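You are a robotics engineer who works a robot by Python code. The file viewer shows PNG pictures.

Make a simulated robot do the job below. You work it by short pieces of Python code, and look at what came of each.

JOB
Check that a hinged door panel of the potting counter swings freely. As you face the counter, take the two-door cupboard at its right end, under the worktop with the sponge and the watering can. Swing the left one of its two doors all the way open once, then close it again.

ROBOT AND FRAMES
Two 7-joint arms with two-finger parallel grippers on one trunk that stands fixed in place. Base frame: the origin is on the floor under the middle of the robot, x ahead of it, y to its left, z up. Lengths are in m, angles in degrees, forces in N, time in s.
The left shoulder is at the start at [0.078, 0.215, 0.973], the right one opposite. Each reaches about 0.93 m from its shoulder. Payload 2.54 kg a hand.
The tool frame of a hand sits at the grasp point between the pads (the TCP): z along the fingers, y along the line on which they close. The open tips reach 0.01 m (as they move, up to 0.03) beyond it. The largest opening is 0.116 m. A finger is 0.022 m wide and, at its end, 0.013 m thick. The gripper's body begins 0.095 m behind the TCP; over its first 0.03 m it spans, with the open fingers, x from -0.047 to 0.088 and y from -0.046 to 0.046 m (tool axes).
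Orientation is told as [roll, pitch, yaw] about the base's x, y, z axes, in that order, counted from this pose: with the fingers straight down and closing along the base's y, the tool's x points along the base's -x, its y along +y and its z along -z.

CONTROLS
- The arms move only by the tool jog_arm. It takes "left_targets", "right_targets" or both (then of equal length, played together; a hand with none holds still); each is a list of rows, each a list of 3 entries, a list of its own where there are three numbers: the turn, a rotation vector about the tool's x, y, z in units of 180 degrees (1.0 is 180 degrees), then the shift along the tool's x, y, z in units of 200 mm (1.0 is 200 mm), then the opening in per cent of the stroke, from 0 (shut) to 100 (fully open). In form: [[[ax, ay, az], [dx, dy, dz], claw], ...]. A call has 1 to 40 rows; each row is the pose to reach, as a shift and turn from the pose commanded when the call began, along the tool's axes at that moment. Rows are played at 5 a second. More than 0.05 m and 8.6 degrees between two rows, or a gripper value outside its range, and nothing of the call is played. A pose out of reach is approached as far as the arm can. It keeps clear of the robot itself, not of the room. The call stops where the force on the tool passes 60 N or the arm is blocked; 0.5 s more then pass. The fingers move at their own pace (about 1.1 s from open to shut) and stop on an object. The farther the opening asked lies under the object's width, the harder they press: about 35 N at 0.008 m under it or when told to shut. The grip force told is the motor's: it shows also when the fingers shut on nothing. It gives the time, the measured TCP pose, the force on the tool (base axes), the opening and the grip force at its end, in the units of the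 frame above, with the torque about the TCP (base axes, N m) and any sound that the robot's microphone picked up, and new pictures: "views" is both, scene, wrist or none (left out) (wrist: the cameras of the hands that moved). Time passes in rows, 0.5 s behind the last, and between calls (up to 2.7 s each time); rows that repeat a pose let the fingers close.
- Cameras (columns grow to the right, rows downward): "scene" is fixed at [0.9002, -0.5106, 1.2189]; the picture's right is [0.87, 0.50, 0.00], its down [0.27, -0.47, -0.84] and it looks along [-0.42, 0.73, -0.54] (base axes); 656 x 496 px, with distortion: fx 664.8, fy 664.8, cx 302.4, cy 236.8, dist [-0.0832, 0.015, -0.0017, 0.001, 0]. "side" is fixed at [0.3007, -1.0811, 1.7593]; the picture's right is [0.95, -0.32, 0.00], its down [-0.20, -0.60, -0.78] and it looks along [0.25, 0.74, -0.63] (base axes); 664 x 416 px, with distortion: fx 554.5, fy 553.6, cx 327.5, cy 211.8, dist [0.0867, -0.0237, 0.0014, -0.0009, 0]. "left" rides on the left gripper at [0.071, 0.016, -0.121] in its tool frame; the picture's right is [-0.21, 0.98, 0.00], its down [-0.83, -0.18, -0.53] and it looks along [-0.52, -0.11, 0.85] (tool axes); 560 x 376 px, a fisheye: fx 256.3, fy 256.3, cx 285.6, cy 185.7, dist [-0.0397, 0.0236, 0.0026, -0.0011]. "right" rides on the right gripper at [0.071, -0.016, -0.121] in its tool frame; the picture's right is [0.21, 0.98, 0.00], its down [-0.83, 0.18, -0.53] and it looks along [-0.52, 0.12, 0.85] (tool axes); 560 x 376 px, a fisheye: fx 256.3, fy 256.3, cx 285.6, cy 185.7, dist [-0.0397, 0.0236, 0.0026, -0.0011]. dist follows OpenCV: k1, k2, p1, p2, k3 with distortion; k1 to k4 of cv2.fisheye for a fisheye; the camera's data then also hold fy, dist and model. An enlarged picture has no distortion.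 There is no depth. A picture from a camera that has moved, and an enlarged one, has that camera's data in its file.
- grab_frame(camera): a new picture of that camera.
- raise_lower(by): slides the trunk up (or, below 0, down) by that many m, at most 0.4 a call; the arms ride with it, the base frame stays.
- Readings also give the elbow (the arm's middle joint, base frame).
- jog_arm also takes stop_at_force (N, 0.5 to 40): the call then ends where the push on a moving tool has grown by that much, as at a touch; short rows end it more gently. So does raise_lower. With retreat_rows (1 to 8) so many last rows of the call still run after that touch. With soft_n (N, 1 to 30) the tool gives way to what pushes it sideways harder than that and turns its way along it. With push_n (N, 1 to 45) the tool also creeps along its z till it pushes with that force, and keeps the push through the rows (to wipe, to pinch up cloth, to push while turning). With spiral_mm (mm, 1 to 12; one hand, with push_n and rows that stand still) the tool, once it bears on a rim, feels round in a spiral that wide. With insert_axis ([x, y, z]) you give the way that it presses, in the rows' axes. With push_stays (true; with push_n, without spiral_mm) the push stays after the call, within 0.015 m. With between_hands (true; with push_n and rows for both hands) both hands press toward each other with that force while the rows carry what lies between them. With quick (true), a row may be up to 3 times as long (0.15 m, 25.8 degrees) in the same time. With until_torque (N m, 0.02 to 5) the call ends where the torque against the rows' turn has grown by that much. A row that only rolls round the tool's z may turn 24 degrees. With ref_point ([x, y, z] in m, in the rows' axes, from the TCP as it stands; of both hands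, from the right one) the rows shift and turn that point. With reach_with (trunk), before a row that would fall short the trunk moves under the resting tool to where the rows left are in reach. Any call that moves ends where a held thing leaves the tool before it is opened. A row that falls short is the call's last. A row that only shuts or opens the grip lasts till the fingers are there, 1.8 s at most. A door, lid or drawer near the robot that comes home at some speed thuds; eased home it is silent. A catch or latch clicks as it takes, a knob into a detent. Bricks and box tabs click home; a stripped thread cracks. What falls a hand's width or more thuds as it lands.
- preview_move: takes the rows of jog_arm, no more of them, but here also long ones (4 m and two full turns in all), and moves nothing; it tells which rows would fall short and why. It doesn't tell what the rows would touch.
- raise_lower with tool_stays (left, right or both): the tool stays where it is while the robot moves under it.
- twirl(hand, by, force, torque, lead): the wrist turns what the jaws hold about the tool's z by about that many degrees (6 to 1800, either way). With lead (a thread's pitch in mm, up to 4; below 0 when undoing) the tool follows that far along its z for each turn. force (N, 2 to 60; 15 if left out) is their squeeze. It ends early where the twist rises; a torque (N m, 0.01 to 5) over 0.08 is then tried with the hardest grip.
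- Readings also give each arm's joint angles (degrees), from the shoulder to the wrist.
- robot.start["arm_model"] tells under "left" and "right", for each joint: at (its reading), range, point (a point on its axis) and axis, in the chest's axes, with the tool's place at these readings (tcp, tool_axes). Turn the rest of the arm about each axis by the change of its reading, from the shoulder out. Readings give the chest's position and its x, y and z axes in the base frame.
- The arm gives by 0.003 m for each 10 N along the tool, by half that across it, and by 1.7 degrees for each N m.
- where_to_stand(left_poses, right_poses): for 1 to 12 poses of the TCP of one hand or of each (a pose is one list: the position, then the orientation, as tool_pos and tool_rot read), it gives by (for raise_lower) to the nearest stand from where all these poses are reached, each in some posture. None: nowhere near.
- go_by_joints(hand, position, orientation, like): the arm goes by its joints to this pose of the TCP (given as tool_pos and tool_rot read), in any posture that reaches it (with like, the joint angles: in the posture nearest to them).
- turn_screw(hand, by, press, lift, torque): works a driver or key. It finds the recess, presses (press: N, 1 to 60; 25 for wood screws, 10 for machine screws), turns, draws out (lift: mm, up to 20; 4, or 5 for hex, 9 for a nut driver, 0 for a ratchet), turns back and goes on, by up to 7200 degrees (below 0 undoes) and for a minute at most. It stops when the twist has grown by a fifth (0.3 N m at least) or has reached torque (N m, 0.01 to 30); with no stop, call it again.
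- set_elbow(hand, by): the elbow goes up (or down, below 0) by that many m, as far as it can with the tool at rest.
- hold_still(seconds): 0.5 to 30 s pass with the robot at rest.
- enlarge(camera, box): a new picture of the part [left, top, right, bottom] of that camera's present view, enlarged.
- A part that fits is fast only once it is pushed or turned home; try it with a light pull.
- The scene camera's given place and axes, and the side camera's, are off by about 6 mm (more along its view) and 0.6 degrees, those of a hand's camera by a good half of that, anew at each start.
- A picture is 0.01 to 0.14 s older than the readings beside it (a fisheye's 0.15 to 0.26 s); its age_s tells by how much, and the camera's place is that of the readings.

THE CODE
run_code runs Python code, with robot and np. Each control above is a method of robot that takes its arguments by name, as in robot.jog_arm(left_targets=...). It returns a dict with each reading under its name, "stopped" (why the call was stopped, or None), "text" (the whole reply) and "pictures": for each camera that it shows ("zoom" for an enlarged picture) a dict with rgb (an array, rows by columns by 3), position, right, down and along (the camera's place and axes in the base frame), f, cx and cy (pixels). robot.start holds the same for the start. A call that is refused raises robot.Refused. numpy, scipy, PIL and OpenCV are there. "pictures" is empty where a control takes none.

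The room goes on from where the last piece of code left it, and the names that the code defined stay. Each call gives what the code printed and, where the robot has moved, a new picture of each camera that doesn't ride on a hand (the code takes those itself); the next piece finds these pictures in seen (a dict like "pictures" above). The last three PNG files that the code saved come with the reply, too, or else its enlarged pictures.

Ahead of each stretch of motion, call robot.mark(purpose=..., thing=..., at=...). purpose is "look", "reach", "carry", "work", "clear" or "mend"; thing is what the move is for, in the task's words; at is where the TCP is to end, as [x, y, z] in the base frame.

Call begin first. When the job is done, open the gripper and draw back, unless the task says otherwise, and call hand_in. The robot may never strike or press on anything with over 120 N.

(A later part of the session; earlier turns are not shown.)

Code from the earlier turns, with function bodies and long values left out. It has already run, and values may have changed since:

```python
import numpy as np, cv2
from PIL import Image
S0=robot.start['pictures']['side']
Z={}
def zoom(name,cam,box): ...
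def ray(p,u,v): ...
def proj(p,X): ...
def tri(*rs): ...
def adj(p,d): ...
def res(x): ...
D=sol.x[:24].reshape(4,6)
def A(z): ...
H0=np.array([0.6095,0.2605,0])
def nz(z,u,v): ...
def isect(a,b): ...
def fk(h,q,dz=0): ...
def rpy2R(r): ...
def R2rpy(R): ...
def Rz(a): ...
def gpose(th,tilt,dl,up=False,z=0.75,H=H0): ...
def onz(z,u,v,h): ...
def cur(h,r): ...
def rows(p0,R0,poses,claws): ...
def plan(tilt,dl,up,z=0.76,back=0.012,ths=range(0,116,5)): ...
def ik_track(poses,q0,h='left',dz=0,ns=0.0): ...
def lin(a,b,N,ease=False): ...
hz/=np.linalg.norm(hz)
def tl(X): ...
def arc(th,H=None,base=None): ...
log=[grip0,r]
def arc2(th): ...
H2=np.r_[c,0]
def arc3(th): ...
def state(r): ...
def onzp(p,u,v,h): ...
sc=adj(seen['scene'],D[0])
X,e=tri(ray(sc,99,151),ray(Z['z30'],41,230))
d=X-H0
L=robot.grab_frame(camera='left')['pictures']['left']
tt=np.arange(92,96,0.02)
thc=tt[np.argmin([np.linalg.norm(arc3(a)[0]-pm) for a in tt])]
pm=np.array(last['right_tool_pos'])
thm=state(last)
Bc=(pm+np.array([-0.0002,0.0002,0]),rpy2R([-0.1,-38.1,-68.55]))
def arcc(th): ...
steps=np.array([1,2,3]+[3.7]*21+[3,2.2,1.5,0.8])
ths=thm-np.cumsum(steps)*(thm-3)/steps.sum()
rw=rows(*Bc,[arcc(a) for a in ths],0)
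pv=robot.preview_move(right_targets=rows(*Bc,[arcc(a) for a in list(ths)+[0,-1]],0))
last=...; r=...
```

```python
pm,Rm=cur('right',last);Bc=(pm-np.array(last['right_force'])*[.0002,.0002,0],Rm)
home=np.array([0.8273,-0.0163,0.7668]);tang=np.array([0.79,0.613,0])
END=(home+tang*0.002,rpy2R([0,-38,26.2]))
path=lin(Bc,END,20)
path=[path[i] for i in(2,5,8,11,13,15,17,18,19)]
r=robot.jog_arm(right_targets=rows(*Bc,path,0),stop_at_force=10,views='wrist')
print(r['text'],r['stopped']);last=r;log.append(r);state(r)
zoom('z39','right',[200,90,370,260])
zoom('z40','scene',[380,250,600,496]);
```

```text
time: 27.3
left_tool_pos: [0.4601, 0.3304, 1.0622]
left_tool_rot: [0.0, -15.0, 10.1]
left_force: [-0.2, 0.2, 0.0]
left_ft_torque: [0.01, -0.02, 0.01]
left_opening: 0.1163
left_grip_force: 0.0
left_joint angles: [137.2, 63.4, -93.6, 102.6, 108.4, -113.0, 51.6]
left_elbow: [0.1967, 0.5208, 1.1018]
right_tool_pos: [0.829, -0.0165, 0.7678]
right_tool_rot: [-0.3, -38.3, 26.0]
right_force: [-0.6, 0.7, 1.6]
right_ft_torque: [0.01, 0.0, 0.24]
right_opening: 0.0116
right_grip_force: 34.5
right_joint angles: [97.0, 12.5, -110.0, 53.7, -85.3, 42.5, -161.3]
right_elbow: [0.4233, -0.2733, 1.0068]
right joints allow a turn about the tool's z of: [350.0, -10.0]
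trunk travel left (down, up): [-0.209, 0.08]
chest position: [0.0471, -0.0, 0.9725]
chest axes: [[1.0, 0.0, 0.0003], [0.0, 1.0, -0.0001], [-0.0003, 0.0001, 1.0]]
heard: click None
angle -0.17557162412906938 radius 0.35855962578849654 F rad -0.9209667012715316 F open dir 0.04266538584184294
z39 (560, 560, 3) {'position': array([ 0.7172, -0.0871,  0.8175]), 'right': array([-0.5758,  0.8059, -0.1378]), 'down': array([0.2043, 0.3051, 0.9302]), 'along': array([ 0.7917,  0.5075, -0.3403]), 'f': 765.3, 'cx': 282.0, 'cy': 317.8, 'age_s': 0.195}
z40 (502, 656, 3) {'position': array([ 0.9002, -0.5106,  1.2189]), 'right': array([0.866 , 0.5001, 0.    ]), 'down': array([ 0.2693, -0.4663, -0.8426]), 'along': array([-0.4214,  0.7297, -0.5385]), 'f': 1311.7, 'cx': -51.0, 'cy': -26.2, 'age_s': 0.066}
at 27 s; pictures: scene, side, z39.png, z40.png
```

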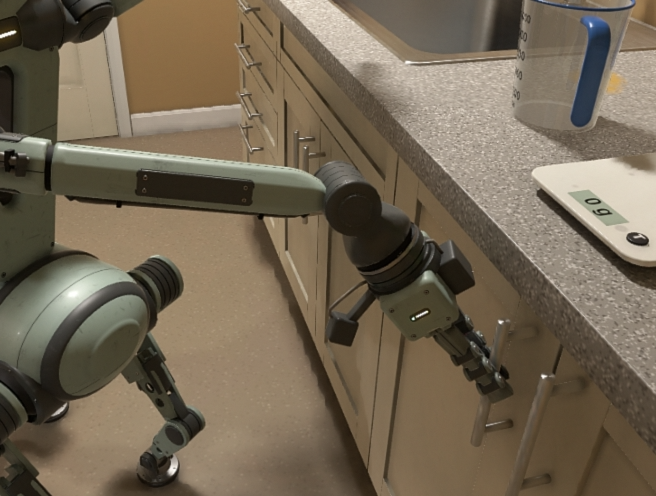

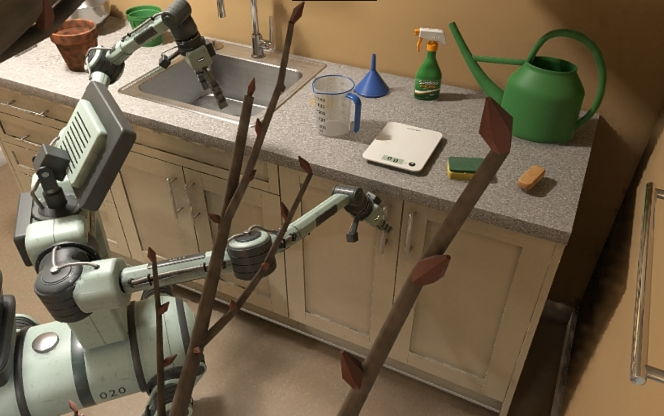

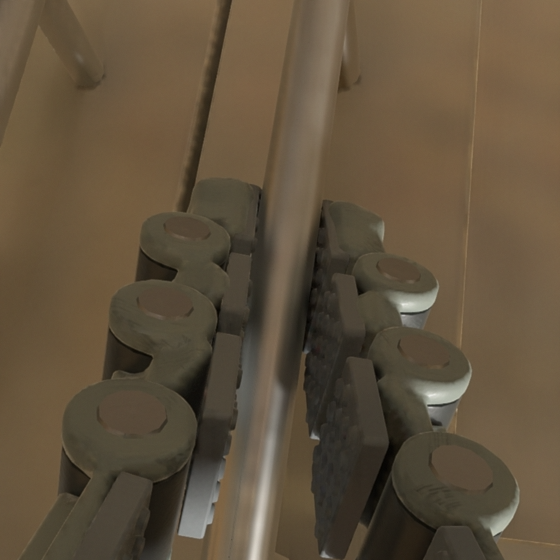

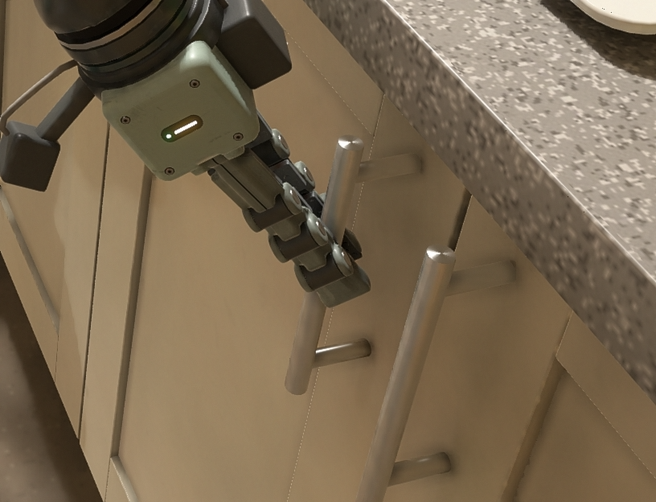

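```python
Bc=cur('right',last)
OUT=(Bc[0]-hz*0.16+np.array([0,0,0.07]),Bc[1])
path=[Bc]+lin(Bc,OUT,9,True)
robot.mark(purpose='clear',thing='handle of the closed left door',at=[float(x) for x in OUT[0]])
r=robot.jog_arm(right_targets=rows(*Bc,path,[27,27,28,32,42,60,80,100,100,100]),views='wrist')
print(r['text'],r['stopped']);last=r
a=zoom('z41','scene',[440,290,620,496])['rgb'];b=Z['z1']['rgb']
ga,gb=[cv2.cvtColor(x,cv2.COLOR_RGB2GRAY).astype(np.float32) for x in(a,b)]
print('left handle shift px',cv2.phaseCorrelate(ga[50:130,235:315],gb[50:130,235:315]),'right',cv2.phaseCorrelate(ga[180:260,335:415],gb[180:260,335:415]))
Image.fromarray(np.hstack([b,a])).save('cmp.png')
s=robot.grab_frame(camera='side')['pictures']['side']['rgb']
Image.fromarray(np.vstack([S0['rgb'],s])).save('cmp2.png')
```

```text
time: 30.4
left_tool_pos: [0.4603, 0.3304, 1.062]
left_tool_rot: [0.0, -15.0, 10.1]
left_force: [0.1, -0.1, -0.4]
left_ft_torque: [-0.04, 0.0, -0.02]
left_opening: 0.1163
left_grip_force: 0.0
left_joint angles: [137.2, 63.4, -93.6, 102.7, 108.4, -113.0, 51.6]
left_elbow: [0.1967, 0.5208, 1.1018]
right_tool_pos: [0.685, -0.0853, 0.8388]
right_tool_rot: [-0.3, -38.2, 25.7]
right_force: [0.5, 0.9, 0.5]
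right_ft_torque: [0.02, 0.01, 0.0]
right_opening: 0.1159
right_grip_force: 0.0
right_joint angles: [115.0, 36.6, -115.7, 98.0, -96.3, 46.2, -138.4]
right_elbow: [0.3455, -0.4053, 1.0863]
right joints allow a turn about the tool's z of: [310.0, -30.0]
trunk travel left (down, up): [-0.209, 0.08]
chest position: [0.0473, -0.0001, 0.9728]
chest axes: [[1.0, 0.0, 0.0], [0.0, 1.0, 0.0], [0.0, 0.0, 1.0]] None
z41 (502, 656, 3) {'position': array([ 0.9002, -0.5106,  1.2189]), 'right': array([0.866 , 0.5001, 0.    ]), 'down': array([ 0.2693, -0.4663, -0.8426]), 'along': array([-0.4214,  0.7297, -0.5385]), 'f': 1553.4, 'cx': -209.1, 'cy': -124.9, 'age_s': 0.108}
left handle shift px ((-0.13767625445442633, -0.12568332854349507), 0.9890737968683243) right ((-0.05802951417223312, 0.002021567998667706), 0.9748254998028278)
at 30 s; pictures: scene, side, z41.png, cmp.png, cmp2.png
```

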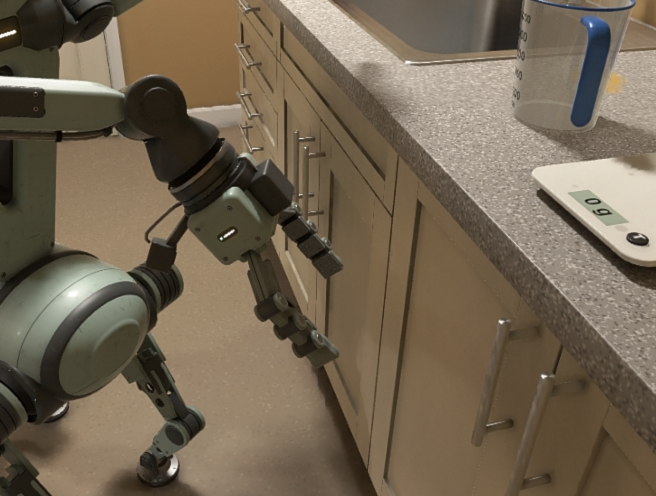

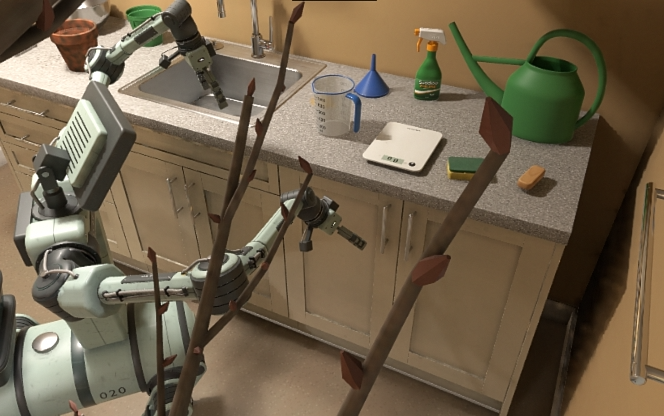

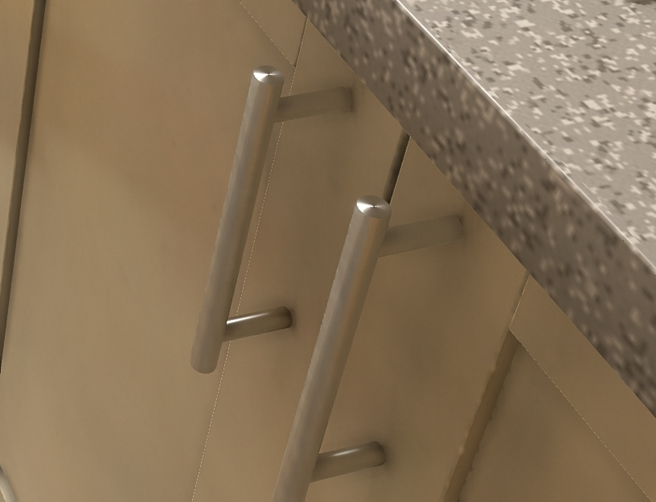

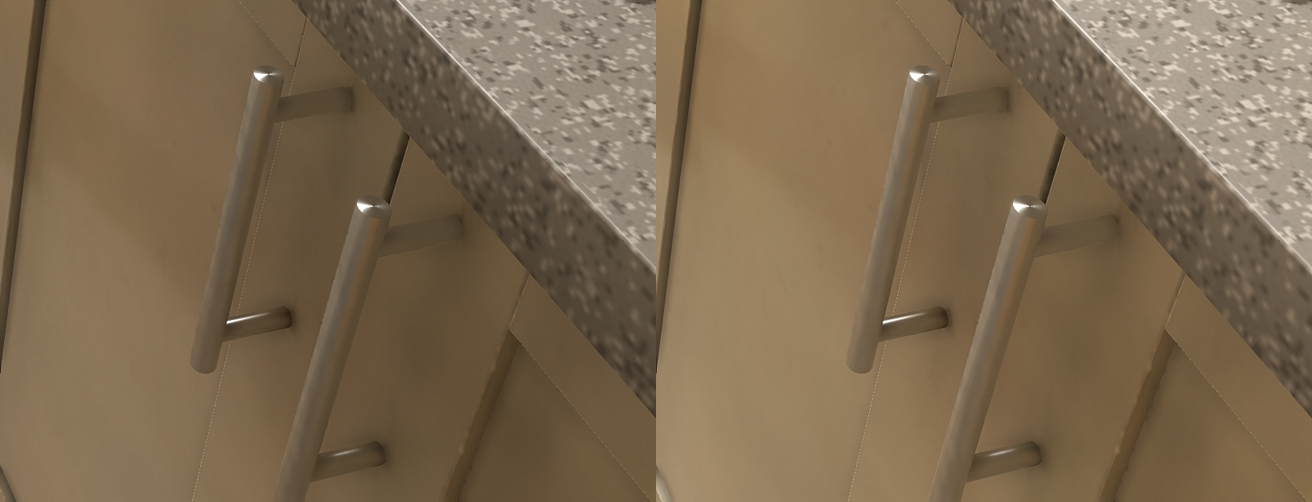

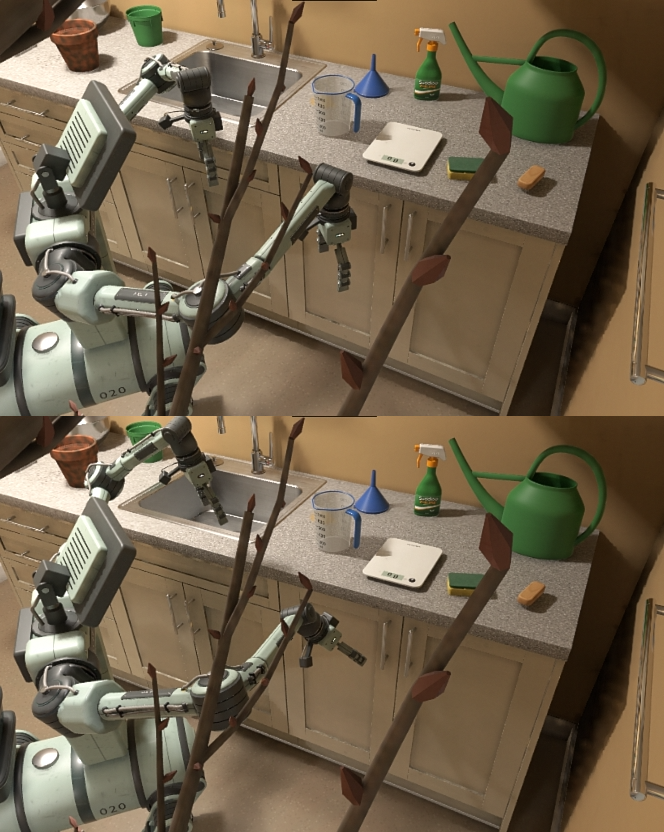

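Request:
hand_in()

```text
Handed in.
```

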